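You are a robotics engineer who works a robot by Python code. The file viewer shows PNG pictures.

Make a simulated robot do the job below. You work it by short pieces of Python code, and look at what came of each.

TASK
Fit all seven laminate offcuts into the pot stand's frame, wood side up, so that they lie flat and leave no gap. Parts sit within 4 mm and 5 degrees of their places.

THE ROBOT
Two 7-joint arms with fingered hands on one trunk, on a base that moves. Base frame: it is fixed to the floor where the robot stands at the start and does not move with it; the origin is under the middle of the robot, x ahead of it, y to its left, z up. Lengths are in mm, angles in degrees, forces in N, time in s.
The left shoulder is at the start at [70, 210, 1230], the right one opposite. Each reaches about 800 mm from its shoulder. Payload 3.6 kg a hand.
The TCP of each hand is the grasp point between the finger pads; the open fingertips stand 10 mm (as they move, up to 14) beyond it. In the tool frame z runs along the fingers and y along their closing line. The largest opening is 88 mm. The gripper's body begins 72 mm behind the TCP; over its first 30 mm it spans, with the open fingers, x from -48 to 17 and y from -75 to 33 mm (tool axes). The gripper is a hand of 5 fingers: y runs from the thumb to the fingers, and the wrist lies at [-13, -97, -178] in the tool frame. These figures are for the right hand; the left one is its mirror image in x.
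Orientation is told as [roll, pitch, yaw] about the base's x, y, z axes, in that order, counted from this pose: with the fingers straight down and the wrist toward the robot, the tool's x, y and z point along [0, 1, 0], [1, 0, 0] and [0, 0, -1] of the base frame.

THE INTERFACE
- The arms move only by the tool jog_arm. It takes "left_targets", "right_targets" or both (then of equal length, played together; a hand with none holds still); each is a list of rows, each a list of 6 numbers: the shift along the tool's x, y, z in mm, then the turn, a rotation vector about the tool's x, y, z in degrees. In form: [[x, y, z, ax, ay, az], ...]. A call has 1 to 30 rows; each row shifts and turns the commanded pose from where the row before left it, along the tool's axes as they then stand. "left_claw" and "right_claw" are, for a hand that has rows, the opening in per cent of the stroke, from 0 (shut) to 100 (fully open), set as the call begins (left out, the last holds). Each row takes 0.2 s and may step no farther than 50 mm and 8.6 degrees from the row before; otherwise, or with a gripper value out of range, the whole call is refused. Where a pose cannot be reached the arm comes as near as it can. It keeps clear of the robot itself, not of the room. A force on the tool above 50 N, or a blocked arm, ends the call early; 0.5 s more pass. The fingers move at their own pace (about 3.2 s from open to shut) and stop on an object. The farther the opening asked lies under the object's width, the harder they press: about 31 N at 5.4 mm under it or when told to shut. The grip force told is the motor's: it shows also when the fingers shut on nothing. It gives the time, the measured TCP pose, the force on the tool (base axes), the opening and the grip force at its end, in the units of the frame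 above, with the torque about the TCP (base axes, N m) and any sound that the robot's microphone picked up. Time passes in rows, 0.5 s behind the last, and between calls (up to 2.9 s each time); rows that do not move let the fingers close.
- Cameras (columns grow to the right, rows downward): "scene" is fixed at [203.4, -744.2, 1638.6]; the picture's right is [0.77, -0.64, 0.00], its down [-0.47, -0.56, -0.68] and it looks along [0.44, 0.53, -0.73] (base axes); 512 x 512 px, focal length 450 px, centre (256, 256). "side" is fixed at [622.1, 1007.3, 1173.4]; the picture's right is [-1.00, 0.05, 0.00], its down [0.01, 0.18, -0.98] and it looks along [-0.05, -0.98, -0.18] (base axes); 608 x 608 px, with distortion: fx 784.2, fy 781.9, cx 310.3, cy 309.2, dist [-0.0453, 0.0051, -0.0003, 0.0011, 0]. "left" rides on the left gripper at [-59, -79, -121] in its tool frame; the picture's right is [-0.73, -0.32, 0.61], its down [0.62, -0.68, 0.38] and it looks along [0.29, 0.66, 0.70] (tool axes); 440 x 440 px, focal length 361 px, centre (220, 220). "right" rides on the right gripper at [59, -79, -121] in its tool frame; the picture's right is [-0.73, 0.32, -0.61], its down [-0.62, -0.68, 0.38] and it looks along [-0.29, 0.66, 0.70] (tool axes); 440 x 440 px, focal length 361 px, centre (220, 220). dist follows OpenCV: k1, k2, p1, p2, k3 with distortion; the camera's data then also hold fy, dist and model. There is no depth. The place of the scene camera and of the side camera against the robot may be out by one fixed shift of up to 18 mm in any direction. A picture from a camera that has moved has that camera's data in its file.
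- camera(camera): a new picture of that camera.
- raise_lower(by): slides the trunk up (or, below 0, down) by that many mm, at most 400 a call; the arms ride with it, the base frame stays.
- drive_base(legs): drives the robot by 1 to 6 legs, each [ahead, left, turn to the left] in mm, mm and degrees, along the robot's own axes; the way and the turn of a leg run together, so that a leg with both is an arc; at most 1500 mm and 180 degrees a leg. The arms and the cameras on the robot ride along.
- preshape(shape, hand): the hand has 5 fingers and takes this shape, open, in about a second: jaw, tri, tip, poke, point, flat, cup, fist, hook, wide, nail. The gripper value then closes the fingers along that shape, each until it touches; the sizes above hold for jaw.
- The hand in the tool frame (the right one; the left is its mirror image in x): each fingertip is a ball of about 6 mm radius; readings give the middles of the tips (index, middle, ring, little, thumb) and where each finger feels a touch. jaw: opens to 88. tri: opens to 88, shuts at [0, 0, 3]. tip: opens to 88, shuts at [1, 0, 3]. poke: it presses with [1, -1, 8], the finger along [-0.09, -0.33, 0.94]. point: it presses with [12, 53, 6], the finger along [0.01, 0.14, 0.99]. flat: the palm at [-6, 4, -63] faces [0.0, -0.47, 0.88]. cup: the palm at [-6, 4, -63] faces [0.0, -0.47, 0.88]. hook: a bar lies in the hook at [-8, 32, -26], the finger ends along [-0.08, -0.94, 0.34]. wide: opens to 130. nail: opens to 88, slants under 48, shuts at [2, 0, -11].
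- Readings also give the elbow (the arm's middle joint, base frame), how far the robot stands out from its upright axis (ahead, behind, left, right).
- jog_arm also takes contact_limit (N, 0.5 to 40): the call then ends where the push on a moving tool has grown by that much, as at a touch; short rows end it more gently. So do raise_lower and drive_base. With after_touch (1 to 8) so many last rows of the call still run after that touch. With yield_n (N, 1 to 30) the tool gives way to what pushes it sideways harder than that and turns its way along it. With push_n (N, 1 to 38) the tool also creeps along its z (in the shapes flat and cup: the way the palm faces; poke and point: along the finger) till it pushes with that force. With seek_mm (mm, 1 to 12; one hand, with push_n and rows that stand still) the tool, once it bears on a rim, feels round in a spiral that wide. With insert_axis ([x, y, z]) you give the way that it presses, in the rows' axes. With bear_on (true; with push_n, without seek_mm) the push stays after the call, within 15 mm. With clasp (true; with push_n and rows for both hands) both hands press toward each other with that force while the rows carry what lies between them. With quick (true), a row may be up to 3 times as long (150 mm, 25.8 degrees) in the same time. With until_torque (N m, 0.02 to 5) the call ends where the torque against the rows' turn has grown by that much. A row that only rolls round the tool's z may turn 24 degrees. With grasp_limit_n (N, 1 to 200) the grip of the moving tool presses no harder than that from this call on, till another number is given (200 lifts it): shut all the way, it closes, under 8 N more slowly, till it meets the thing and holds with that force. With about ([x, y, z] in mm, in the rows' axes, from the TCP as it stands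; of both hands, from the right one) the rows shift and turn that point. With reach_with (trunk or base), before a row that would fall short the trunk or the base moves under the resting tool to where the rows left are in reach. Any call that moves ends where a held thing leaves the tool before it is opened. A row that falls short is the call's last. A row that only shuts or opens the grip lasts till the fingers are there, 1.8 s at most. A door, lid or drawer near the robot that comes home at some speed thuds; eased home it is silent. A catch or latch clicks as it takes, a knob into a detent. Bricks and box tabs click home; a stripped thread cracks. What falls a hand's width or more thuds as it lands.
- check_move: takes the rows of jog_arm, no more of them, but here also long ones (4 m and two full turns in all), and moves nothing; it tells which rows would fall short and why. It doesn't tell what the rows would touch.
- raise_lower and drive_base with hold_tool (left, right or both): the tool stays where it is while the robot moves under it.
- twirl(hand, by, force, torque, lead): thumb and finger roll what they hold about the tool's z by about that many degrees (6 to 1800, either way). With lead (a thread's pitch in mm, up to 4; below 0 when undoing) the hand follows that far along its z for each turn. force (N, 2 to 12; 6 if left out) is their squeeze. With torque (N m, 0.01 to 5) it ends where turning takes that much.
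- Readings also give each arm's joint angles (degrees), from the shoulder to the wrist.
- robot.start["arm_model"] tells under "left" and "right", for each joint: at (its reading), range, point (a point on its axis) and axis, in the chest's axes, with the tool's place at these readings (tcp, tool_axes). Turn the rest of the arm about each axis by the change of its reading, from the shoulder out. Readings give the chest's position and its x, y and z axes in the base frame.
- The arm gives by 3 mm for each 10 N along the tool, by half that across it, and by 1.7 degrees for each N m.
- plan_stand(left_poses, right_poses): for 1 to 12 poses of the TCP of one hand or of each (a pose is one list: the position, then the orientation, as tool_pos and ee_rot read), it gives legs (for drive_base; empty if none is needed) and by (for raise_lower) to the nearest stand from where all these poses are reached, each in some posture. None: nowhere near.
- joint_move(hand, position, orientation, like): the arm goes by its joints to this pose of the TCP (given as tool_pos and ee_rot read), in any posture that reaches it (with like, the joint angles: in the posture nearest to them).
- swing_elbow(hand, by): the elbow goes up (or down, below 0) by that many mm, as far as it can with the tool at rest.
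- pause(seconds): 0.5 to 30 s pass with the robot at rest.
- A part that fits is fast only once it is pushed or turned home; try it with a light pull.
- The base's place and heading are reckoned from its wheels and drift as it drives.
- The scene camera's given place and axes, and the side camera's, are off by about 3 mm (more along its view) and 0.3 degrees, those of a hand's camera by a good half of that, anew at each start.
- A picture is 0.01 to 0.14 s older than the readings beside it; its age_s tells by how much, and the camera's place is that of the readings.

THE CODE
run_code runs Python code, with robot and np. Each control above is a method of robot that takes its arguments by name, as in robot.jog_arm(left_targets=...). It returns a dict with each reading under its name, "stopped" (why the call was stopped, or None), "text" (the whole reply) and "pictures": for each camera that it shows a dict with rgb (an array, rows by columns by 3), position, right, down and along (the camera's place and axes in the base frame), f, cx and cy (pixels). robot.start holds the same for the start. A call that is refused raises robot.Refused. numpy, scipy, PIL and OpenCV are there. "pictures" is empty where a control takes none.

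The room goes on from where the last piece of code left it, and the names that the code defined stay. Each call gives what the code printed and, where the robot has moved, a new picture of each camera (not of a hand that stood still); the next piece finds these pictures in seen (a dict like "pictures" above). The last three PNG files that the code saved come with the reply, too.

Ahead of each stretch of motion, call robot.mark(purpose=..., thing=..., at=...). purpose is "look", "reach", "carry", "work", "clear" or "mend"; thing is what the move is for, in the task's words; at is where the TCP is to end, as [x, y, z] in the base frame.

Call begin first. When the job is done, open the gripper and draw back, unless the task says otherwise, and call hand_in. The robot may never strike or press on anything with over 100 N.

Request:
begin()

```text
The code runs in /workdir/runs/start0.
t: 0.0
left_tool_pos: [513.2, -25.9, 1142.0]
left_ee_rot: [0.1, 0.1, 0.1]
left_ft_force: [0.0, -0.1, -0.4]
left_moment: [0.0, -0.04, 0.04]
left_opening: 88.1
left_gripper_force: 0.1
left_shape: jaw
left_fingertips: [[-4.8, 49.0, 2.1], [9.4, 50.0, 2.7], [22.8, 50.1, -0.5], [35.6, 47.6, -15.5], [0.2, -50.0, 0.8]]
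left_joint angles: [112.5, 17.3, -98.5, 102.7, 73.4, -80.9, 87.9]
left_elbow: [351.1, 273.4, 1344.8]
right_tool_pos: [344.1, -451.9, 1090.3]
right_ee_rot: [0.1, 0.1, 0.0]
right_ft_force: [0.0, -0.1, 0.3]
right_moment: [0.0, -0.02, -0.04]
right_opening: 87.8
right_gripper_force: 0.1
right_shape: jaw
right_fingertips: [[4.5, 49.1, 2.7], [-8.9, 49.8, 3.3], [-23.5, 50.4, 0.4], [-36.0, 47.7, -16.1], [-0.5, -49.6, 0.5]]
right_joint angles: [10.0, 146.8, -48.9, 128.9, 7.8, 9.3, 115.7]
right_elbow: [46.6, -392.9, 1475.9]
trunk travel left (down, up): [-766.0, 174.0]
robot x, y, heading: [-0.8, -2.1, -0.2]
stands out: [577.0, 267.0, 328.0, 515.0]
chest position: [1.8, -1.6, 1230.3]
chest axes: [[1.0, 0.0, -0.0021], [0.0, 1.0, 0.0013], [0.0021, -0.0013, 1.0]]
at 0 s; pictures: scene, right, left, side
```

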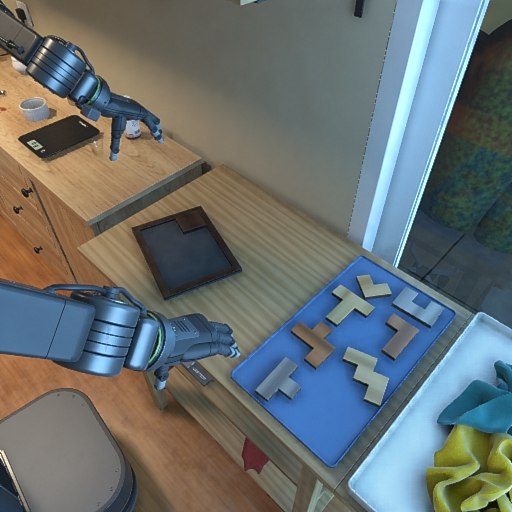

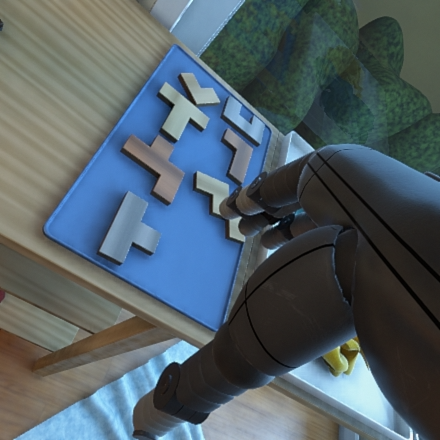

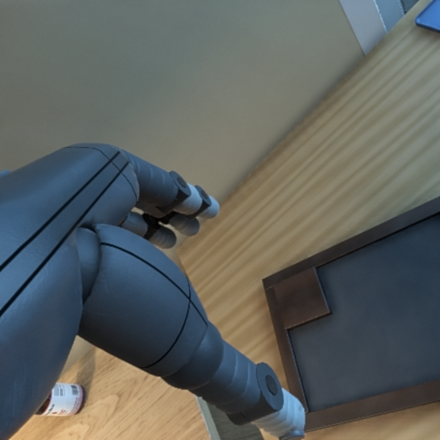

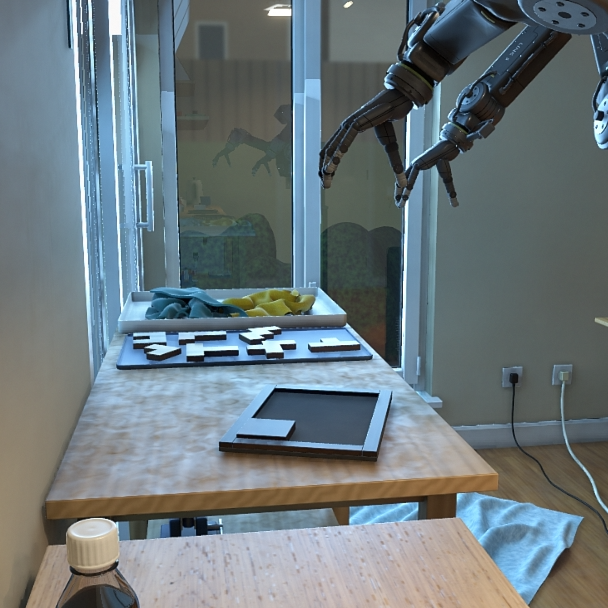

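```python
import numpy as np, cv2, json
from PIL import Image
P=robot.start['pictures']
for k,v in P.items():
    print(k,{kk:(vv if kk!='rgb' else vv.shape) for kk,vv in v.items()})
    Image.fromarray(v['rgb']).save(f'start_{k}.png')
def crop(img,x0,y0,x1,y1,s,name):
    c=img[y0:y1,x0:x1]
    c=cv2.resize(c,None,fx=s,fy=s,interpolation=cv2.INTER_CUBIC)
    Image.fromarray(c).save(name)
print(robot.start.keys())
print(robot.start['arm_model'])
crop(P['scene']['rgb'],220,245,470,475,4,'a.png')
crop(P['scene']['rgb'],120,190,260,310,7,'b.png')
crop(P['right']['rgb'],30,30,290,290,4,'c.png')
```

```text
scene {'position': array([ 203.4, -744.2, 1638.6]), 'right': array([ 0.7685, -0.6399,  0.    ]), 'down': array([-0.4669, -0.5608, -0.6837]), 'along': array([ 0.4375,  0.5254, -0.7298]), 'f': 449.8, 'cx': 256.0, 'cy': 256.0, 'age_s': 0.115, 'rgb': (512, 512, 3)}
right {'position': array([ 266.1, -393. , 1211.4]), 'right': array([ 0.323 , -0.726 ,  0.6072]), 'down': array([-0.6816, -0.6236, -0.3829]), 'along': array([ 0.6566, -0.2902, -0.6962]), 'f': 361.3, 'cx': 220.0, 'cy': 220.0, 'age_s': 0.045, 'rgb': (440, 440, 3)}
left {'position': array([ 434.6,  -85.4, 1262.3]), 'right': array([-0.3219, -0.7264, -0.6071]), 'down': array([-0.6838,  0.6219, -0.3815]), 'along': array([ 0.6548,  0.2924, -0.697 ]), 'f': 361.3, 'cx': 220.0, 'cy': 220.0, 'age_s': 0.016, 'rgb': (440, 440, 3)}
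side {'position': array([ 622.1, 1007.3, 1173.4]), 'right': array([-0.9989,  0.0465,  0.    ]), 'down': array([ 0.0085,  0.1829, -0.9831]), 'along': array([-0.0458, -0.982 , -0.1831]), 'f': 784.2, 'cx': 310.3, 'cy': 309.2, 'fy': 781.9, 'dist': array([-0.0453,  0.0051, -0.0003,  0.0011,  0.    ]), 'model': 'radial', 'age_s': 0.102, 'rgb': (608, 608, 3)}
dict_keys(['stopped', 'text', 't', 'left_tool_pos', 'left_ee_rot', 'left_ft_force', 'left_moment', 'left_opening', 'left_gripper_force', 'left_shape', 'left_fingertips', 'left_joint angles', 'left_elbow', 'right_tool_pos', 'right_ee_rot', 'right_ft_force', 'right_moment', 'right_opening', 'right_gripper_force', 'right_shape', 'right_fingertips', 'right_joint angles', 'right_elbow', 'trunk travel left (down, up)', 'robot x, y, heading', 'stands out', 'chest position', 'chest axes', 'pictures', 'arm_model'])
{'left': {'at': [112.45, 17.28, -98.52, 102.71, 73.38, -80.89, 87.91], 'range': [[-66.0, 170.0], [-23.0, 147.0], [-147.0, 147.0], [2.0, 144.0], [-164.0, 164.0], [-81.0, 81.0], [-172.0, 172.0]], 'point': [[67.4, 143.9, 0.1], [67.4, 211.8, 0.0], [148.6, 239.2, 33.7], [347.5, 275.6, 111.7], [386.4, 186.1, 112.3], [411.3, -9.3, 92.0], [444.5, -9.3, 48.1]], 'axis': [[0.0, -1.0, 0.0013], [-0.3838, 0.0012, 0.9234], [-0.8817, -0.2975, -0.3661], [0.3389, 0.1402, -0.9303], [-0.1261, 0.9867, 0.1028], [-0.7964, -0.0389, -0.6035], [-0.604, 0.0003, 0.797]], 'slides': [False, False, False, False, False, False, False], 'tcp': [508.7, -22.0, -85.6], 'tool_axes': [[-0.0018, 1.0, -0.0017], [1.0, 0.0018, 0.0027], [0.0027, -0.0017, -1.0]]}, 'right': {'at': [9.95, 146.79, -48.88, 128.91, 7.79, 9.32, 115.71], 'range': [[-66.0, 170.0], [-23.0, 147.0], [-147.0, 147.0], [2.0, 144.0], [-164.0, 164.0], [-81.0, 81.0], [-172.0, 172.0]], 'point': [[67.4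, -140.8, 0.5], [67.4, -208.7, 0.6], [54.0, -259.0, 76.4], [43.5, -394.8, 245.0], [114.1, -432.4, 189.1], [243.2, -461.6, 41.8], [276.4, -461.7, -2.1]], 'axis': [[0.0, -1.0, 0.0013], [-0.9846, -0.0002, -0.1749], [-0.1463, -0.5466, 0.8245], [0.6787, 0.5509, 0.4857], [0.6519, -0.1474, -0.7438], [0.7183, 0.4344, 0.5434], [0.604, -0.0015, -0.797]], 'slides': [False, False, False, False, False, False, False], 'tcp': [340.6, -449.3, -135.8], 'tool_axes': [[0.0004, 1.0, -0.0016], [1.0, -0.0004, 0.0027], [0.0027, -0.0016, -1.0]]}}
at 0 s; pictures: a.png, b.png, c.png
```

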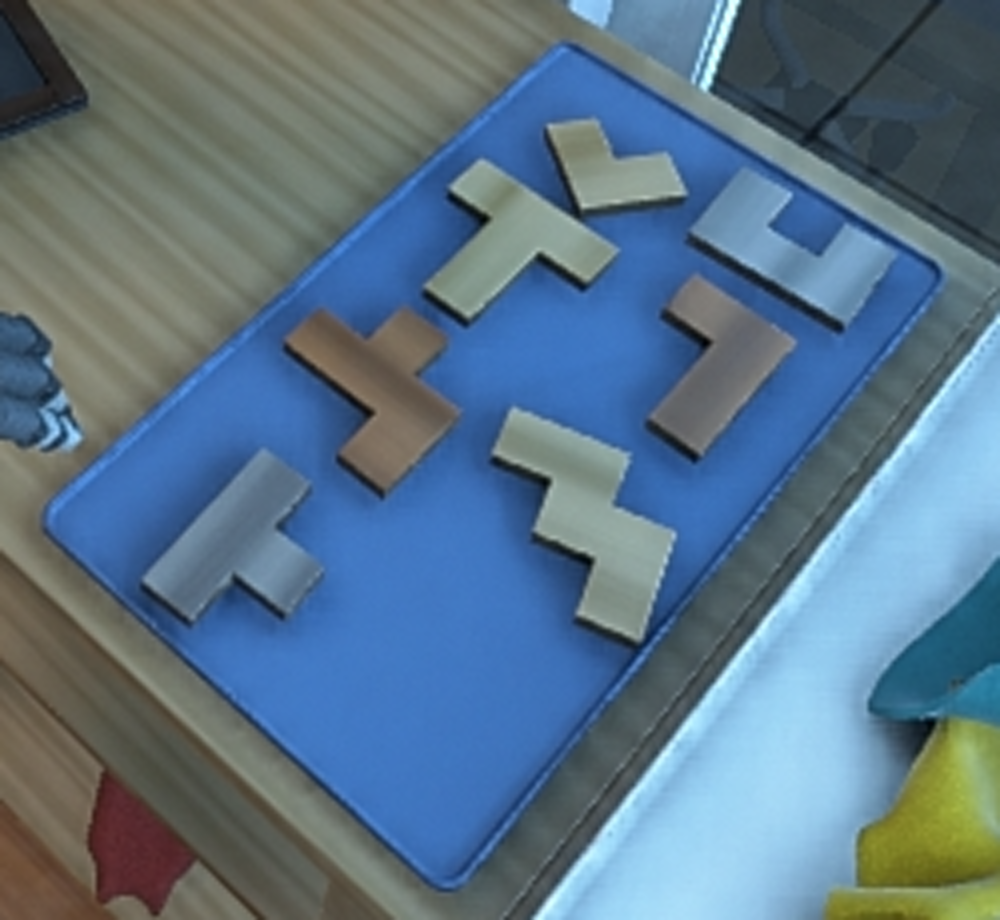

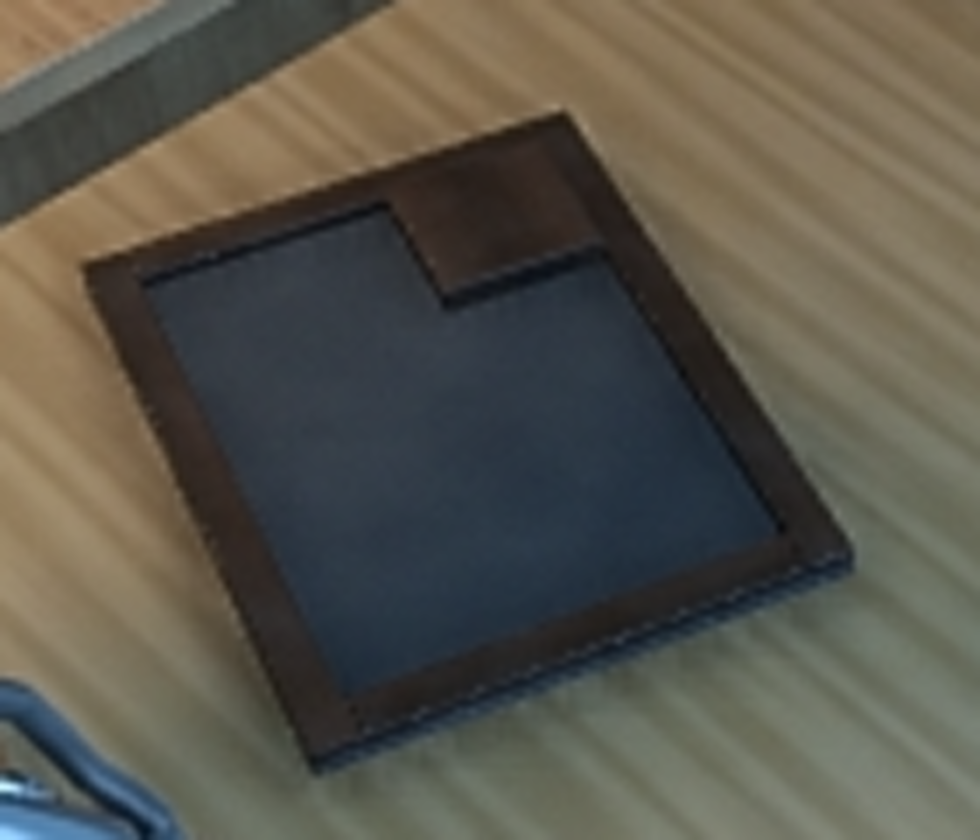

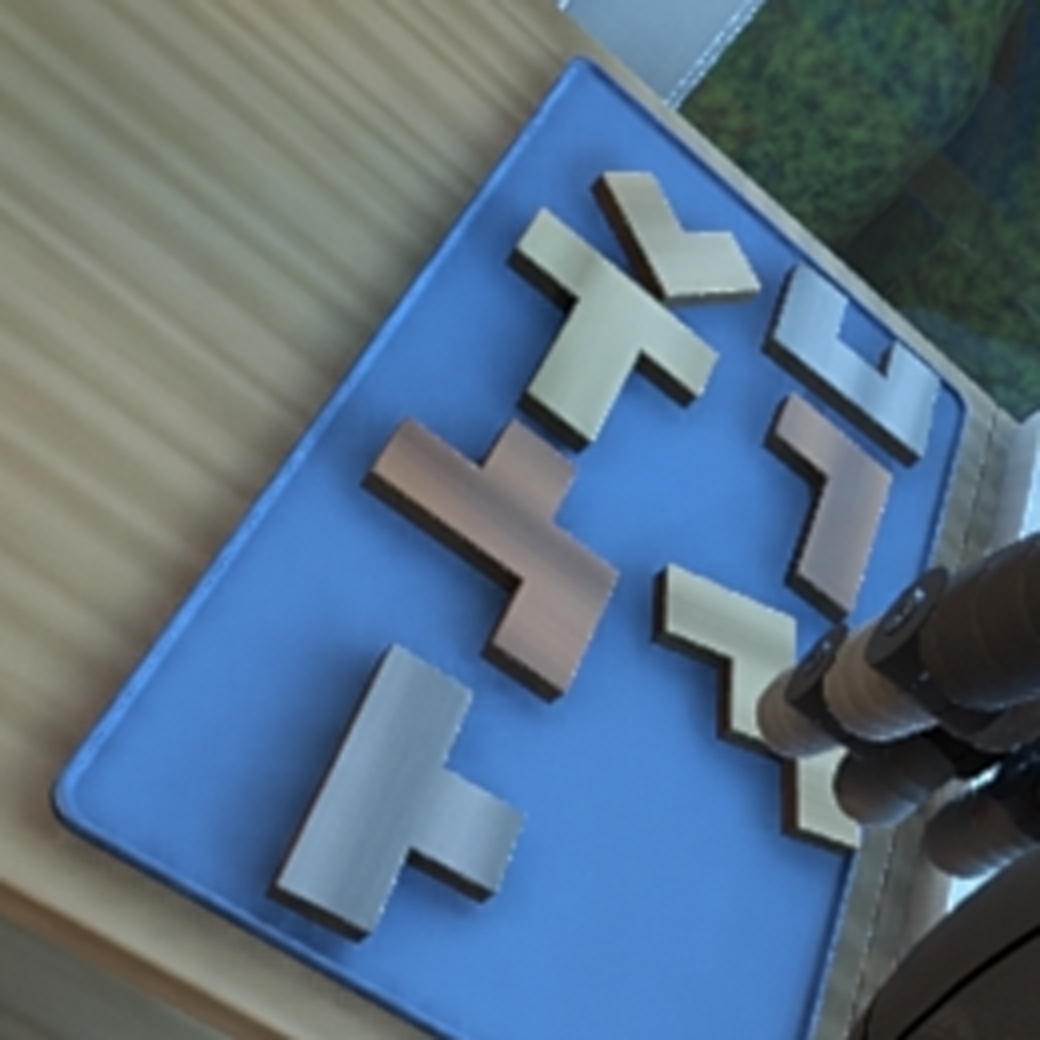

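```python
crop(P['side']['rgb'],105,310,385,380,5,'a.png')
crop(P['side']['rgb'],205,370,405,475,6,'b.png')
crop(P['left']['rgb'],240,180,440,440,4,'c.png')
```

```text
at 0 s; pictures: a.png, b.png, c.png
```

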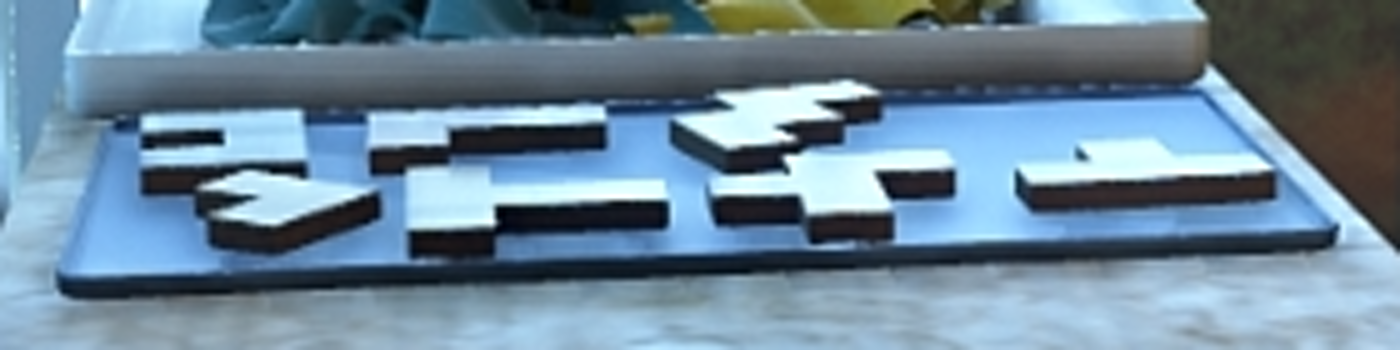

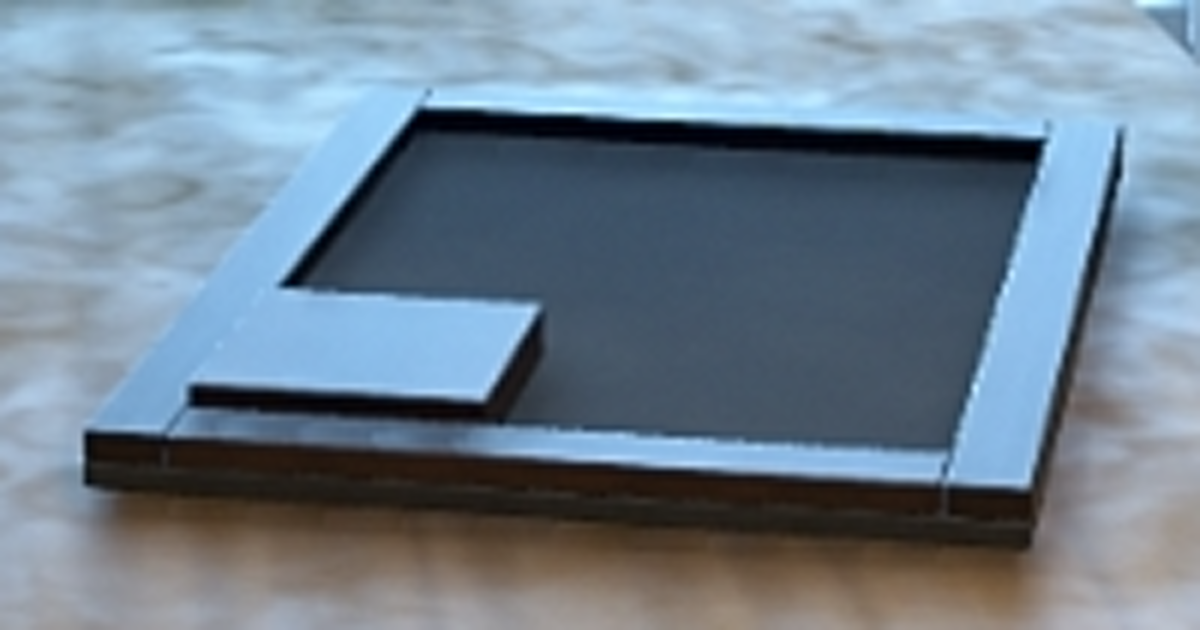

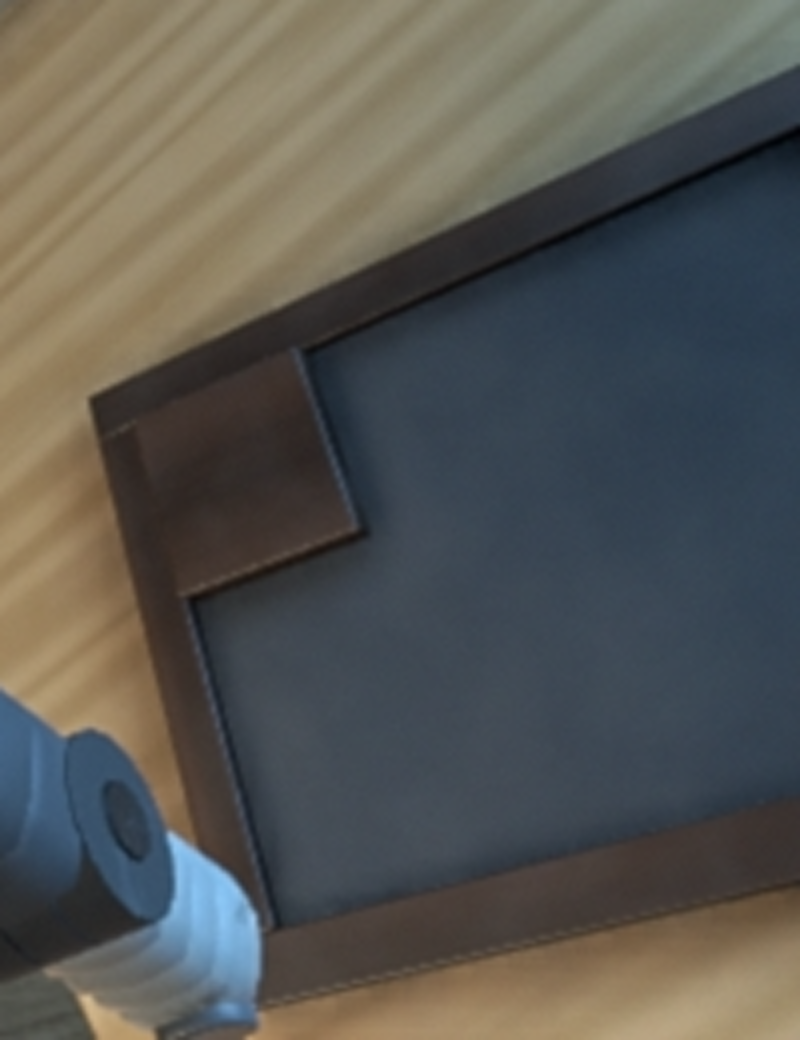

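```python
from scipy.optimize import least_squares
from scipy.spatial.transform import Rotation as Rot
def ray(c,u,v):
    x=(u-c['cx'])/c['f']; y=(v-c['cy'])/c.get('fy',c['f'])
    if 'dist' in c:
        K=np.array([[c['f'],0,c['cx']],[0,c['fy'],c['cy']],[0,0,1.]])
        x,y=cv2.undistortPoints(np.array([[[u,v]]],float),K,np.array(c['dist']))[0,0]
    d=np.array(c['along'])+x*np.array(c['right'])+y*np.array(c['down'])
    return np.array(c['position'],float),d/np.linalg.norm(d)
def proj(c,X):
    X=np.atleast_2d(X)-np.array(c['position'])
    z=X@np.array(c['along']); x=X@np.array(c['right'])/z; y=X@np.array(c['down'])/z
    if 'dist' in c:
        k1,k2,p1,p2,k3=c['dist']; r2=x*x+y*y; g=1+k1*r2+k2*r2**2+k3*r2**3
        x,y=x*g+2*p1*x*y+p2*(r2+2*x*x), y*g+p1*(r2+2*y*y)+2*p2*x*y
    return np.c_[c['cx']+c['f']*x,c['cy']+c.get('fy',c['f'])*y]
def onz(c,u,v,z):
    o,d=ray(c,u,v); return o+d*(z-o[2])/d[2]
def tri(rs):
    A=np.zeros((3,3));b=np.zeros(3)
    for o,d in rs:
        M=np.eye(3)-np.outer(d,d);A+=M;b+=M@o
    X=np.linalg.solve(A,b)
    return X,[np.linalg.norm(np.cross(X-o,d)) for o,d in rs]
S={'T4':[(263,450),(311,484),(276,527),(324,571),(287,611),(234,573),(193,617),(142,582)],
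'F':[(320,309),(366,341),(404,306),(447,338),(415,373),(461,409),(382,487),(338,455),(376,412),(285,341)],
'T5':[(481,158),(620,249),(585,282),(540,252),(468,317),(425,288),(493,217),(448,189)],
'V':[(547,125),(597,120),(615,159),(668,153),(688,196),(581,208)],
'U':[(745,168),(793,194),(768,225),(820,256),(846,223),(897,252),(843,322),(689,232)],
'L':[(696,275),(796,340),(696,452),(649,421),(714,342),(665,310)],
'W':[(513,408),(630,453),(616,504),(675,532),(640,641),(577,616),(594,555),(534,531),(552,478),(493,455)]}
R_={'T4':[(396,645),(472,692),(444,766),(526,818),(494,891),(412,847),(367,932),(275,884)],
'F':[(410,419),(481,467),(516,420),(578,467),(555,522),(620,573),(563,693),(490,648),(524,582),(369,470)],
'T5':[(542,208),(719,355),(697,396),(641,349),(589,441),(526,392),(580,297),(516,247)],
'V':[(603,173),(652,172),(686,232),(731,232),(761,290),(668,296)],
'U':[(798,265),(848,302),(836,335),(886,376),(895,340),(942,378),(918,456),(772,335)],
'L':[(792,394),(893,478),(850,613),(794,568),(829,477),(773,432)]}
S={k:np.array(v)/4+[220,245] for k,v in S.items()}
R_={k:np.array(v)/4+[30,30] for k,v in R_.items()}
np.set_printoptions(precision=2,suppress=True,linewidth=160)
for k in R_:
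    Xs=[]
    for a,b in zip(S[k],R_[k]):
        X,e=tri([ray(P['scene'],*a),ray(P['right'],*b)]); Xs.append(X)
        print(k,X,np.round(e,1))
    Xs=np.array(Xs); print(np.linalg.norm(Xs-np.roll(Xs,-1,0),axis=1))
# frame outer top corners: far-left(block corner), near-left, near-right, far-right ; block inner corner
fs=np.array([(566,110),(82,266),(312,760),(853,548),(441,296)])/7+[120,190]
fd=np.array([(85,431),(1033,489),(1122,127),(385,88),(541,305)])/6+[205,370]
fl={0:np.array((89,398))/4+[240,180],4:np.array((359,528))/4+[240,180]}
Xs=[]
for i in range(5):
    X,e=tri([ray(P['scene'],*fs[i]),ray(P['side'],*fd[i])]);Xs.append(X);print(i,X,np.round(e,1))
    if i in fl:
        print('  left+scene',tri([ray(P['scene'],*fs[i]),ray(P['left'],*fl[i])]))
        print('  left+side',tri([ray(P['side'],*fd[i]),ray(P['left'],*fl[i])]))
Xs=np.array(Xs[:4]); print(np.linalg.norm(Xs-np.roll(Xs,-1,0),axis=1))
```

```text
T4 [ 551.82 -420.08  837.59] [1.6 1.6]
T4 [ 558.59 -448.42  834.71] [1.6 1.6]
T4 [ 529.46 -454.44  834.01] [1.5 1.5]
T4 [ 532.33 -485.84  834.05] [2.3 2.3]
T4 [ 504.86 -489.31  832.5 ] [1.8 1.8]
T4 [ 497.24 -459.93  836.08] [1.9 1.9]
T4 [ 468.42 -463.21  832.24] [1.5 1.5]
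T4 [ 461.62 -434.26  834.01] [2.5 2.5]
[29.28 29.75 31.53 27.73 30.57 29.26 29.79 91.38]
F [ 631.82 -377.17  838.14] [0.7 0.7]
F [ 638.41 -405.87  835.74] [1.4 1.4]
F [ 668.24 -404.33  837.1 ] [0.5 0.5]
F [ 672.12 -432.56  836.14] [1. 1.]
F [ 643.12 -437.32  835.88] [0.4 0.4]
F [ 646.14 -467.41  835.16] [0.4 0.4]
F [ 583.09 -473.3   835.96] [0.6 0.6]
F [ 580.55 -444.95  832.48] [0.8 0.8]
F [ 611.11 -440.84  835.57] [0.4 0.4]
F [ 605.66 -378.23  833.79] [0.6 0.6]
[29.54 29.9  28.52 29.38 30.24 63.33 28.67 30.98 62.87 26.55]
T5 [ 778.09 -358.96  833.26] [0.2 0.2]
T5 [ 790.06 -452.4   832.45] [0.2 0.2]
T5 [ 758.09 -454.6   832.59] [0.4 0.4]
T5 [ 754.75 -424.98  832.66] [0.7 0.7]
T5 [ 691.6  -429.95  833.01] [0.1 0.1]
T5 [ 688.64 -400.97  832.04] [0.7 0.7]
T5 [ 751.08 -393.    834.24] [0. 0.]
T5 [ 746.69 -362.52  833.82] [0.2 0.2]
[94.2  32.04 29.81 63.35 29.15 62.99 30.79 31.6 ]
V [ 826.41 -366.65  833.28] [0.3 0.3]
V [ 853.03 -381.94  832.97] [0.6 0.6]
V [ 836.51 -409.26  834.42] [0.1 0.1]
V [ 865.5  -425.02  832.22] [0.2 0.2]
V [ 850.5  -451.87  830.87] [0.6 0.6]
V [ 794.78 -420.01  833.05] [0.1 0.1]
[30.7  31.96 33.07 30.79 64.22 62.03]
U [ 893.78 -459.65  828.09] [0.3 0.3]
U [ 897.14 -489.77  830.96] [0. 0.]
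U [ 869.26 -493.53  830.1 ] [0.7 0.7]
U [ 873.3  -525.34  830.87] [0.9 0.9]
U [ 904.12 -520.87  830.06] [0.5 0.5]
U [ 906.81 -551.68  832.33] [0.5 0.5]
U [ 847.79 -559.42  828.4 ] [0.5 0.5]
U [ 831.53 -467.9   829.99] [1. 1.]
[30.44 28.14 32.07 31.15 31.   59.65 92.96 62.82]
L [ 810.27 -489.72  830.  ] [0.3 0.3]
L [ 816.16 -551.17  831.45] [0.2 0.2]
L [ 721.22 -559.65  832.52] [0.9 0.9]
L [ 721.65 -530.38  827.79] [2.6 2.6]
L [ 782.36 -523.51  831.07] [0.8 0.8]
L [ 781.32 -492.19  827.95] [1.4 1.4]
[61.75 95.32 29.65 61.18 31.49 29.12]
0 [691.69  78.   832.82] [0.5 0.5]
  left+scene (array([689.18,  71.9 , 839.58]), [np.float64(1.822993319333405), np.float64(1.8229933193336183)])
  left+side (array([693.69,  74.73, 832.67]), [np.float64(1.5637033332347292), np.float64(1.5637033332342822)])
1 [500.88 119.79 833.09] [0.5 0.5]
2 [ 444.31 -133.1   832.56] [0.4 0.4]
3 [ 632.46 -174.54  834.08] [1.4 1.4]
4 [594.53  16.59 837.74] [1.5 1.5]
  left+scene (array([595.35,  13.79, 841.19]), [np.float64(3.779332675335824), np.float64(3.779332675336018)])
  left+side (array([598.02,  14.41, 838.43]), [np.float64(2.287622033978698), np.float64(2.287622033978932)])
[195.33 259.14 192.66 259.4 ]
at 0 s; pictures: none, as the robot has not moved
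```

```python
shapes={'T4':[(-1,0),(0,0),(1,0),(0,-1)],
'F':[(0,1),(0,0),(0,-1),(1,0),(-1,-1)],
'T5':[(0,1),(0,0),(0,-1),(-1,0),(-2,0)],
'V':[(0,0),(1,0),(0,-1)],
'U':[(0,1),(0,0),(0,-1),(1,1),(1,-1)],
'L':[(0,0),(-1,0),(-2,0),(0,1)],
'W':[(1,1),(1,0),(0,0),(0,-1),(-1,-1)]}
for u,v in S['W']: print(onz(P['scene'],u,v,833))
def rotc(c,k):
    x,y=c
    for _ in range(k%4): x,y=-y,x
    return (x,y)
cells={(u,v) for u in range(5) for v in range(7)}-{(u,v) for u in (3,4) for v in (5,6)}
pl={}
for n,s in shapes.items():
    pl[n]=[]
    for k in range(4):
        r=[rotc(c,k) for c in s]
        for u in range(5):
            for v in range(7):
                cs=frozenset((a+u,b+v) for a,b in r)
                if cs<=cells: pl[n].append((k,(u,v),cs))
sols=[]
def solve(free,rem,cur):
    if not free: sols.append(dict(cur));return
    c=min(free)
    for n in rem:
        for p in pl[n]:
            if c in p[2] and p[2]<=free:
                cur[n]=p;solve(free-p[2],rem-{n},cur);del cur[n]
solve(frozenset(cells),set(shapes),{})
print(len(sols))
for s in sols:
    print({n:(p[0],p[1]) for n,p in s.items()})
    for u in range(4,-1,-1):
        print(' '.join(next((n for n,p in s.items() if (u,v) in p[2]),'##').ljust(2) for v in range(6,-1,-1)))
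```

```text
[ 668.   -483.71  833.  ]
[ 693.87 -539.38  833.  ]
[ 666.25 -553.49  833.  ]
[ 676.66 -581.86  833.  ]
[ 619.76 -607.01  833.  ]
[ 606.57 -579.95  833.  ]
[ 636.81 -564.52  833.  ]
[ 624.05 -537.36  833.  ]
[ 652.83 -523.59  833.  ]
[ 639.77 -495.81  833.  ]
1
{'U': (1, (1, 0)), 'F': (2, (1, 2)), 'W': (2, (1, 4)), 'L': (2, (0, 6)), 'T5': (0, (4, 2)), 'T4': (0, (3, 4)), 'V': (1, (3, 0))}
## ## T4 T5 T5 T5 V 
## ## T4 T4 T5 V  V 
L  W  T4 F  T5 U  U 
L  W  W  F  F  F  U 
L  L  W  W  F  U  U
at 0 s; pictures: none, as the robot has not moved
```

```python
sol=sols[0]
def ortho(c,x0,x1,y0,y1,z,s):
    xs=np.arange(x1,x0,-1/s)-0.5/s; ys=np.arange(y1,y0,-1/s)-0.5/s
    X,Y=np.meshgrid(xs,ys,indexing='ij')
    uv=proj(c,np.c_[X.ravel(),Y.ravel(),np.full(X.size,z)]).reshape(*X.shape,2).astype(np.float32)-0.5
    return cv2.remap(c['rgb'],uv[...,0],uv[...,1],cv2.INTER_CUBIC)
im=ortho(P['scene'],300,1000,-750,300,833,1.2)
Image.fromarray(im).save('a.png')
for uv in [(78,247),(222,165),(335,480),(200,362),(473,315)]: print('table',onz(P['scene'],*uv,820))
for z in (200,300,400):
  print(z,[onz(P['scene'],*uv,z)[:2] for uv in [(60,389),(85,394),(125,458),(128,480),(0,421)]])
for uv in [(165,412)]: print('leg foot',onz(P['scene'],*uv,0))
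crop(P['scene']['rgb'],0,260,360,512,3,'b.png')
```

```text
table [366.55 158.68 820.  ]
table [859.23 206.91 820.  ]
table [ 463.42 -641.91  820.  ]
table [ 416.38 -309.68  820.  ]
table [ 949.61 -601.22  820.  ]
200 [array([148.71, 241.27]), array([206.61, 169.3 ]), array([ 208.95, -106.07]), array([ 184.97, -168.62]), array([-47.7 , 259.09])]
300 [array([152.51, 172.77]), array([206.38, 105.8 ]), array([ 208.57, -150.43]), array([ 186.25, -208.63]), array([-30.24, 189.35])]
400 [array([156.31, 104.27]), array([206.16,  42.3 ]), array([ 208.18, -194.79]), array([ 187.54, -248.64]), array([-12.79, 119.61])]
leg foot [406.92  35.96   0.  ]
at 0 s; pictures: a.png, b.png
```

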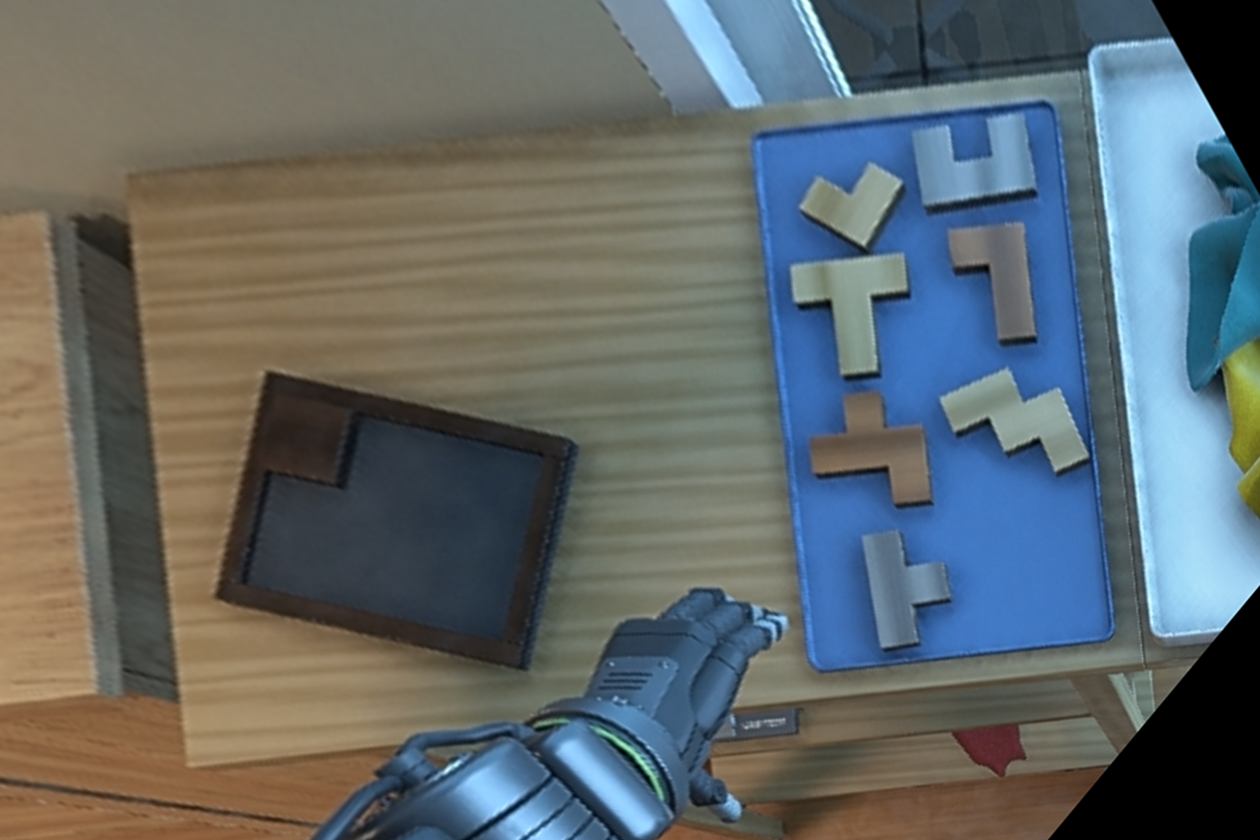

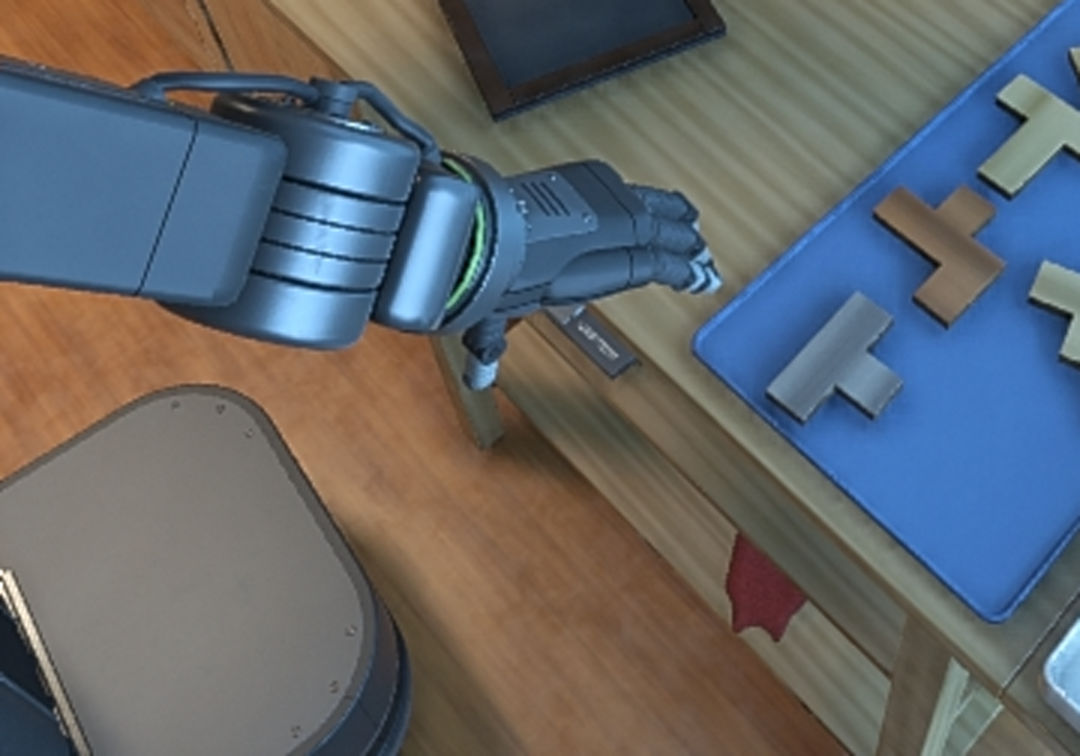

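```python
AM=robot.start['arm_model']
R0=np.array([[0,1,0],[1,0,0],[0,0,-1.]]).T  # columns: tool x,y,z in base
def Rtool(rpy): return Rot.from_euler('xyz',rpy,degrees=True).as_matrix()@R0
def rodr(a,t):
    K=np.array([[0,-a[2],a[1]],[a[2],0,-a[0]],[-a[1],a[0],0]]);return np.eye(3)+np.sin(t)*K+(1-np.cos(t))*K@K
def fk(q,h='right',jac=False):
    m=AM[h];R=np.eye(3);t=np.zeros(3);ax=[];pt=[]
    for i in range(7):
        a=np.array(m['axis'][i]);a=a/np.linalg.norm(a);p=np.array(m['point'][i])
        ax.append(R@a);pt.append(R@p+t)
        Ri=rodr(a,np.radians(q[i]-m['at'][i]))
        t=t+R@(p-Ri@p);R=R@Ri
    X=R@np.array(m['tcp'])+t;Rt=R@np.array(m['tool_axes']).T
    if jac:
        J=np.zeros((6,7))
        for i in range(7): J[:3,i]=np.cross(ax[i],X-pt[i]);J[3:,i]=ax[i]*200
        return X,Rt,J,pt
    return X,Rt,pt
rng=np.array(AM['right']['range'])
def ik(X,Rt,q0,h='right',it=60):
    q=np.array(q0,float);mid=rng.mean(1);half=(rng[:,1]-rng[:,0])/2
    for k in range(it):
        x,r,J,pt=fk(q,h,True)
        e=np.r_[X-x,Rot.from_matrix(Rt@r.T).as_rotvec()*200]
        n=np.linalg.norm(e)
        if n>80:e=e*80/n
        Ji=J.T@np.linalg.inv(J@J.T+100*np.eye(6))
        s=(q-mid)/half
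        g=-0.15*s**7 if k<it-8 else 0*s
        q=np.clip(q+np.degrees(Ji@e+(np.eye(7)-Ji@J)@g),rng[:,0],rng[:,1])
    x,r,pt=fk(q,h)
    err=np.linalg.norm(np.r_[X-x,Rot.from_matrix(Rt@r.T).as_rotvec()*200])
    return q,err,np.min(np.minimum(q-rng[:,0],rng[:,1]-q)),pt
q0=np.array(AM['right']['at'])
print(fk(q0)[:2])
import time;t0=time.time()
pts={'U':(855,-510),'V':(830,-410),'L':(765,-540),'W':(645,-545),'F':(625,-425),'T4':(510,-440),'fL':(520,85),'fV':(590,-130),'fU':(510,-115)}
def scan(stand):
    sx,sy,sz,hd=stand;Rz=rodr([0,0,1],np.radians(hd))
    print(stand,'yaws',list(range(-105,181,15)))
    for n,p in pts.items():
        X=Rz.T@(np.array([*p,835.])-[sx,sy,sz]);out={}
        qa=ik(X,Rz.T@Rtool([0,0,0]),q0,it=80)[0]
        for seq in (range(0,181,15),range(0,-106,-15)):
            q=qa
            for y in seq:
                q,e,mg,pt=ik(X,Rz.T@Rtool([0,0,y]),q,it=25);out[y]='%3d'%mg if e<1 else '  -'
        print(n.ljust(3),''.join(out[y]+('|' if y%90==0 else ' ') for y in sorted(out)))
scan((100,-150,1230,0));scan((110,-250,1230,7));scan((110,-200,1330,7))
print(time.time()-t0)
```

```text
(array([ 340.6, -449.3, -135.8]), array([[ 0.,  1.,  0.],
       [ 1., -0., -0.],
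       [-0.,  0., -1.]]))
(100, -150, 1230, 0) yaws [-105, -90, -75, -60, -45, -30, -15, 0, 15, 30, 45, 60, 75, 90, 105, 120, 135, 150, 165, 180]
U     -   -|  -   -   -   -   -   -|  -   -   -   -   -   -|  -   -   -   -   -   -|
V     -   -|  -   -   -   -   -   -|  -   -   -   -   -   -|  -   -   -   -   -   -|
L     -   -|  -   -   -   -   -   -|  -   -   -   -   -   -|  -   -   -   -   -   -|
W     -   -|  -   -   -   -   -   -|  -   -   -   -   -   -|  -   -   -   -   -   -|
F     -   -|  -   -   -   -   -   -|  -   -   -   -   -   -|  -   -   -   -   -   -|
T4    -   -|  -   -   -   -   -   -|  -   -   -   -   -   -|  -   -   -   -   -   -|
fL    -   -|  -   -   -   -   -   -|  -   -   -   -   -   -|  -   -   -   -   -   -|
fV    -   -|  -   -   -   -   -   -|  -   -   -   -   -   -|  -   -   -   -   -   -|
fU    -   -|  -   -   -   -   -   -|  -   -   -   -   -   -|  -   -   -   -   -   -|
(110, -250, 1230, 7) yaws [-105, -90, -75, -60, -45, -30, -15, 0, 15, 30, 45, 60, 75, 90, 105, 120, 135, 150, 165, 180]
U     -   -|  -   -   -   -   -   -|  -   -   -   -   -   -|  -   -   -   -   -   -|
V     -   -|  -   -   -   -   -   -|  -   -   -   -   -   -|  -   -   -   -   -   -|
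L     -   -|  -   -   -   -   -   -|  -   -   -   -   -   -|  -   -   -   -   -   -|
W     -   -|  -   -   -   -   -   -|  -   -   -   -   -   -|  -   -   -   -   -   -|
F     -   -|  -   -   -   -   -   -|  -   -   -   -   -   -|  -   -   -   -   -   -|
T4    -   -|  -   -   -   -   -   -|  -   -   -   -   -   -|  -   -   -   -   -   -|
fL    -   -|  -   -   -   -   -   -|  -   -   -   -   -   -|  -   -   -   -   -   -|
fV    -   -|  -   -   -   -   -   -|  -   -   -   -   -   -|  -   -   -   -   -   -|
fU    -   -|  -   -   -   -   -   -|  -   -   -   -   -   -|  -   -   -   -   -   -|
(110, -200, 1330, 7) yaws [-105, -90, -75, -60, -45, -30, -15, 0, 15, 30, 45, 60, 75, 90, 105, 120, 135, 150, 165, 180]
U     -   -|  -   -   -   -   -   -|  -   -   -   -   -   -|  -   -   -   -   -   -|
V     -   -|  -   -   -   -   -   -|  -   -   -   -   -   -|  -   -   -   -   -   -|
L     -   -|  -   -   -   -   -   -|  -   -   -   -   -   -|  -   -   -   -   -   -|
W     -   -|  -   -   -   -   -   -|  -   -   -   -   -   -|  -   -   -   -   -   -|
F     -   -|  -   -   -   -   -   -|  -   -   -   -   -   -|  -   -   -   -   -   -|
T4    -   -|  3   6   5  10  20  32| 34  37  41  46  49  41| 29  18  12   8   6   5|
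fL    -   -|  -   -   -   -   -   -|  -   -   -   -   -   -|  -   -   -   -   -   -|
fV    -   -|  -   -   -   -   -   -|  -   -   -   -   -   -|  -   -   -   -   -   -|
fU    -   -|  -   -   -   -   -   -|  -   -   -   -   -   -|  -   -   -   -   -   -|
18.913097143173218
at 0 s; pictures: none, as the robot has not moved
```

```python
rs=np.random.RandomState(0)
X=np.array([625,-425,835.])-[100,-150,1230]
for i in range(25):
    q,e,mg,pt=ik(X,Rtool([0,0,0]),rs.uniform(rng[:,0],rng[:,1])*0.8,it=80)
    if e<2: print(q.round(0),round(e,2),round(mg),pt[3].round(0))
print(ik(X,Rtool([0,0,0]),q0,it=80)[:3])
r=robot.plan_stand(right_poses=[[855,-510,835,0,0,8],[830,-410,835,0,0,-30],[765,-540,835,0,0,-84],[645,-545,835,0,0,-65],[600,-455,835,0,0,-83],[520,85,835,0,0,77],[590,-130,835,0,0,-12],[510,-115,835,0,0,77],[510,-440,835,0,0,8]])
print(r)
```

```text
[ 58.  59. -89. 100.  31. -46.  67.] 0.0 35 [ 223. -457.  -95.]
[  61.   59.  -93.  100. -149.   45. -112.] 0.0 15 [ 227. -457.  -89.]
[ 10.  27. -11. 100.  20. -68.  15.] 0.0 13 [ 145. -346. -264.]
[ 10.   9.   6. 100.  11. -74.  -5.] 0.0 7 [ 147. -259. -293.]
[  61.   59.  -93.  100. -149.   45. -112.] 0.0 15 [ 226. -457.  -89.]
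[  9.  17.  -1. 100.  16. -72.   4.] 0.0 9 [ 143. -299. -284.]
[  46.   58.  -73.  100. -149.   49. -121.] 0.0 15 [ 207. -454. -122.]
[ 94. -23. 140. 100. 148.  47.  63.] 0.91 0 [ 358. -106.    1.]
[ 30.  53. -50. 100.  30. -55.  47.] 0.0 26 [ 184. -440. -166.]
[  9.  11.   4. 100.  12. -73.  -2.] 0.0 8 [ 145. -270. -291.]
[ 94. -23. 140. 100. 148.  47.  63.] 0.91 0 [ 358. -106.    1.]
[ 16.  41. -27. 100.  26. -62.  30.] 0.0 19 [ 158. -401. -222.]
[  9.  12.   3. 100.  13. -73.  -1.] 0.0 8 [ 145. -276. -290.]
[ 10.  27. -10. 100.  20. -69.  14.] 0.0 12 [ 145. -342. -266.]
[  54.   59.  -84.  100. -149.   47. -116.] 0.0 15 [ 218. -457. -103.]
[ 10.  23.  -6. 100.  18. -70.  10.] 0.0 11 [ 144. -326. -274.]
(array([-66.  , 145.09,  17.62, 101.7 ,  10.52, -29.07, 132.52]), np.float64(87.23153674510903), np.float64(0.0))
{'stopped': None, 'text': 'legs: [[150.0, -225.0, 0.0], [0.0, 0.0, 30.0]]\nby: 0.0', 'legs': [[150.0, -225.0, 0.0], [0.0, 0.0, 30.0]], 'by': 0.0, 'pictures': {}}
at 0 s; pictures: scene, side
```

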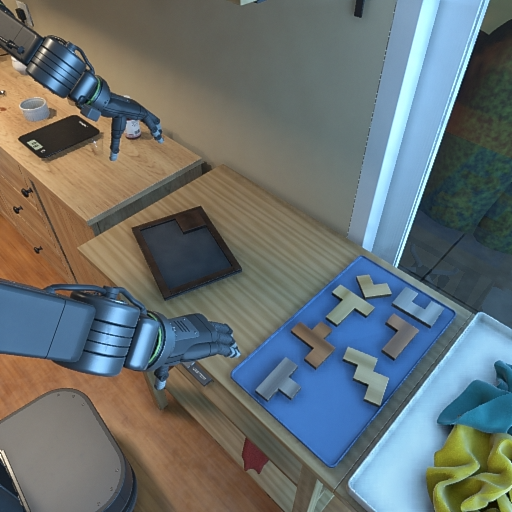

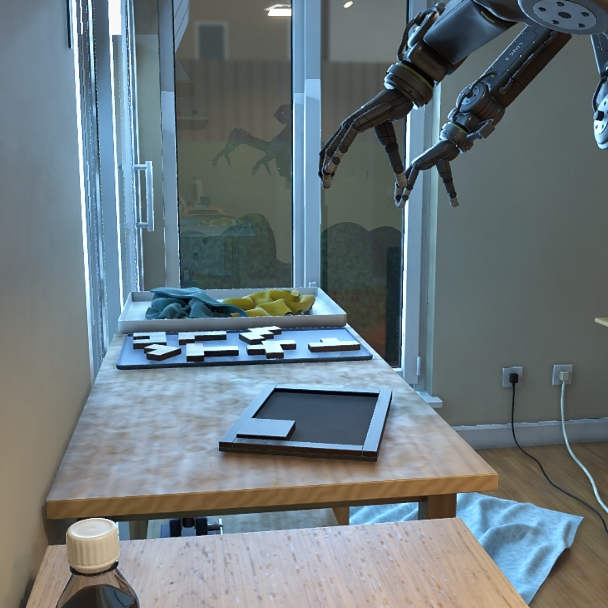

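```python
q0=np.array([58,59,-89,100,31,-46,67.])
t0=time.time()
scan((110,-200,1230,7));scan((130,-260,1230,7));scan((130,-260,1150,7));scan((130,-260,1300,7))
print(time.time()-t0)
```

```text
(110, -200, 1230, 7) yaws [-105, -90, -75, -60, -45, -30, -15, 0, 15, 30, 45, 60, 75, 90, 105, 120, 135, 150, 165, 180]
U     -   -|  -   -   -   -   -   -|  -   -   -   -   -   -|  -   -   -   -   -   -|
V     -   -|  -   -  20  26  34  42| 38  23   -   -   -   -|  -   -   -   -   -   -|
L     -   3|  5  10  17  27  38  47| 50  42  28   -   -   -|  -   -   -   -   -   -|
W     0   0|  0   1   9  20  33  46| 50  56  48  35  20   8|  0   -   -   -   -   -|
F     0   0|  0   0   -   4  14  27| 36  40  45  50  38  24| 13   6   1   -   -   -|
T4    -   -|  -   -   -   -   9  14| 16  19  24  29  34  38| 26  16   9   5   3   2|
fL    -   -|  -   -   -   -   -   -|  2   7  10  13  13  12|  8   -   -   -   -   -|
fV    -   -|  -   0   1   3   4   7| 16  25  36  40  38  43| 33  21  11   3   -   -|
fU    -   -|  -   0   0   1   1   3|  7  15  26  35  35  33| 37  33  21  13   7   1|
(130, -260, 1230, 7) yaws [-105, -90, -75, -60, -45, -30, -15, 0, 15, 30, 45, 60, 75, 90, 105, 120, 135, 150, 165, 180]
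U     -   -|  -   -  22  30  38  37| 29   -   -   -   -   -|  -   -   -   -   -   -|
V     -   -|  -   -  12  18  27  36| 43  44  30   -   -   -|  -   -   -   -   -   -|
L     -   1|  3   5  10  19  30  41| 49  49  39  25   9   -|  -   -   -   -   -   -|
W     0   0|  0   -   1  11  23  36| 40  45  50  45  31  18|  8   2   -   -   -   -|
F     -   1|  0   0   -   -   6  18| 31  34  38  43  46  33| 21  11   5   1   -   -|
T4    -   -|  -   -   -   -   -  10| 11  13  17  21  26  31| 33  22  14   9   6   4|
fL    -   -|  -   -   -   -   -   -|  -   -   -   -   -   -|  -   -   -   -   -   -|
fV    -   -|  -   -   0   1   3   7| 13  22  32  40  39  38| 35  23  12   3   -   -|
fU    -   -|  -   -   -   0   0   2|  6  13  22  33  36  35| 36  34  22  13   6   0|
(130, -260, 1150, 7) yaws [-105, -90, -75, -60, -45, -30, -15, 0, 15, 30, 45, 60, 75, 90, 105, 120, 135, 150, 165, 180]
U     -   -|  -   8  12  19  28  35| 38  33   -   -   -   -|  -   -   -   -   -   -|
V     -   -|  -   3   7  12  19  27| 35  37  33  22   -   -|  -   -   -   -   -   -|
L     -   0|  2   3   6  12  22  32| 39  40  34  22  10   -|  -   -   -   -   -   -|
W     -   0|  -   -   -   5  17  28| 31  36  41  36  25  14|  5   0   -   -   -   -|
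F     0   1|  1   0   0   0   3  13| 22  25  29  34  37  27| 16   8   3   -   -   -|
T4    -   -|  -   -   -   -   -   -|  0   2   6  11  16  21| 25  15   8   5   3   1|
fL    -   -|  -   -   -   -   -   -|  -   -   0   2   3   2|  -   -   -   -   -   -|
fV    -   -|  -   -   1   3   6   9| 14  21  29  38  41  41| 31  20  11   3   -   -|
fU    -   -|  -   -   -   1   4   6|  9  14  22  31  34  36| 39  31  20  12   5   0|
(130, -260, 1300, 7) yaws [-105, -90, -75, -60, -45, -30, -15, 0, 15, 30, 45, 60, 75, 90, 105, 120, 135, 150, 165, 180]
U     -   -|  -   -   -   -   -   -|  -   -   -   -   -   -|  -   -   -   -   -   -|
V     -   -|  -   -   -  19  31  33| 28   -   -   -   -   -|  -   -   -   -   -   -|
L     -   -|  5  10  17  27  38  50| 57  49  36   -   -   -|  -   -   -   -   -   -|
W     1   1|  -   0   6  17  29  43| 51  45   3  14  31  28| 15   5   -   -   -   -|
F     0   0|  0   -   -   1  12  24| 37  45  47  36  50  36| 22  13   6   1   -   -|
T4    -   -|  -   1   -   -   4  17| 23  26  29  33   0   -|  9  29  25  16  11   8|
fL    -   -|  -   -   -   -   -   -|  -   -   -   -   -   -|  -   -   -   -   -   -|
fV    -   -|  -   -   -   -   0   6| 15  26  36  37  36  34| 31  23  11   -   -   -|
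fU    -   -|  -   -   -   -   -   0|  7  16  27  36  36  34| 33  31  23  13   4   -|
11.161815643310547
at 0 s; pictures: none, as the robot has not moved
```

```python
X0,Rt0,J0,pt0=fk(np.zeros(7),'right',True)
A0=(J0[3:]/200).T
print(A0,np.array(pt0),X0,Rt0,sep='\n')
for z in (60,120,200): print('base rim',z,[onz(P['scene'],*uv,z)[:2] for uv in [(137,485),(132,470),(135,505)]])
for z in (100,150,200,300): print('shelf',z,[onz(P['scene'],*uv,z)[:2] for uv in [(165,397),(290,512)]])
crop(P['right']['rgb'],0,220,300,440,3,'b.png')
crop(P['side']['rgb'],30,470,608,608,2,'c.png')
```

```text
[[ 0. -1.  0.]
 [-1.  0. -0.]
 [ 0. -0. -1.]
 [-0. -1.  0.]
 [ 0. -0. -1.]
 [-0. -1.  0.]
 [ 0. -0. -1.]]
[[  67.4  -140.8     0.5 ]
 [  67.4  -208.7     0.6 ]
 [  67.65 -208.78  -91.35]
 [  97.25 -209.01 -306.07]
 [  68.36 -209.18 -399.28]
 [  68.78 -209.43 -597.31]
 [  68.91 -209.44 -652.35]]
[  39.66 -196.99 -797.75]
[[ 0.   0.8 -0.6]
 [ 1.  -0.  -0. ]
 [-0.  -0.6 -0.8]]
base rim 60 [array([ 198.24, -144.94]), array([208.65, -93.36]), array([ 163.95, -192.84])]
base rim 120 [array([ 198.44, -167.71]), array([ 208.45, -118.1 ]), array([ 165.45, -213.8 ])]
base rim 200 [array([ 198.7 , -198.08]), array([ 208.18, -151.08]), array([ 167.45, -241.74])]
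shelf 100 [array([424.48,  36.51]), array([ 519.47, -527.14])]
shelf 150 [array([417.3 ,  11.14]), array([ 509.2 , -534.19])]
shelf 200 [array([410.12, -14.23]), array([ 498.93, -541.24])]
shelf 300 [array([395.75, -64.97]), array([ 478.39, -555.35])]
at 0 s; pictures: b.png, c.png
```

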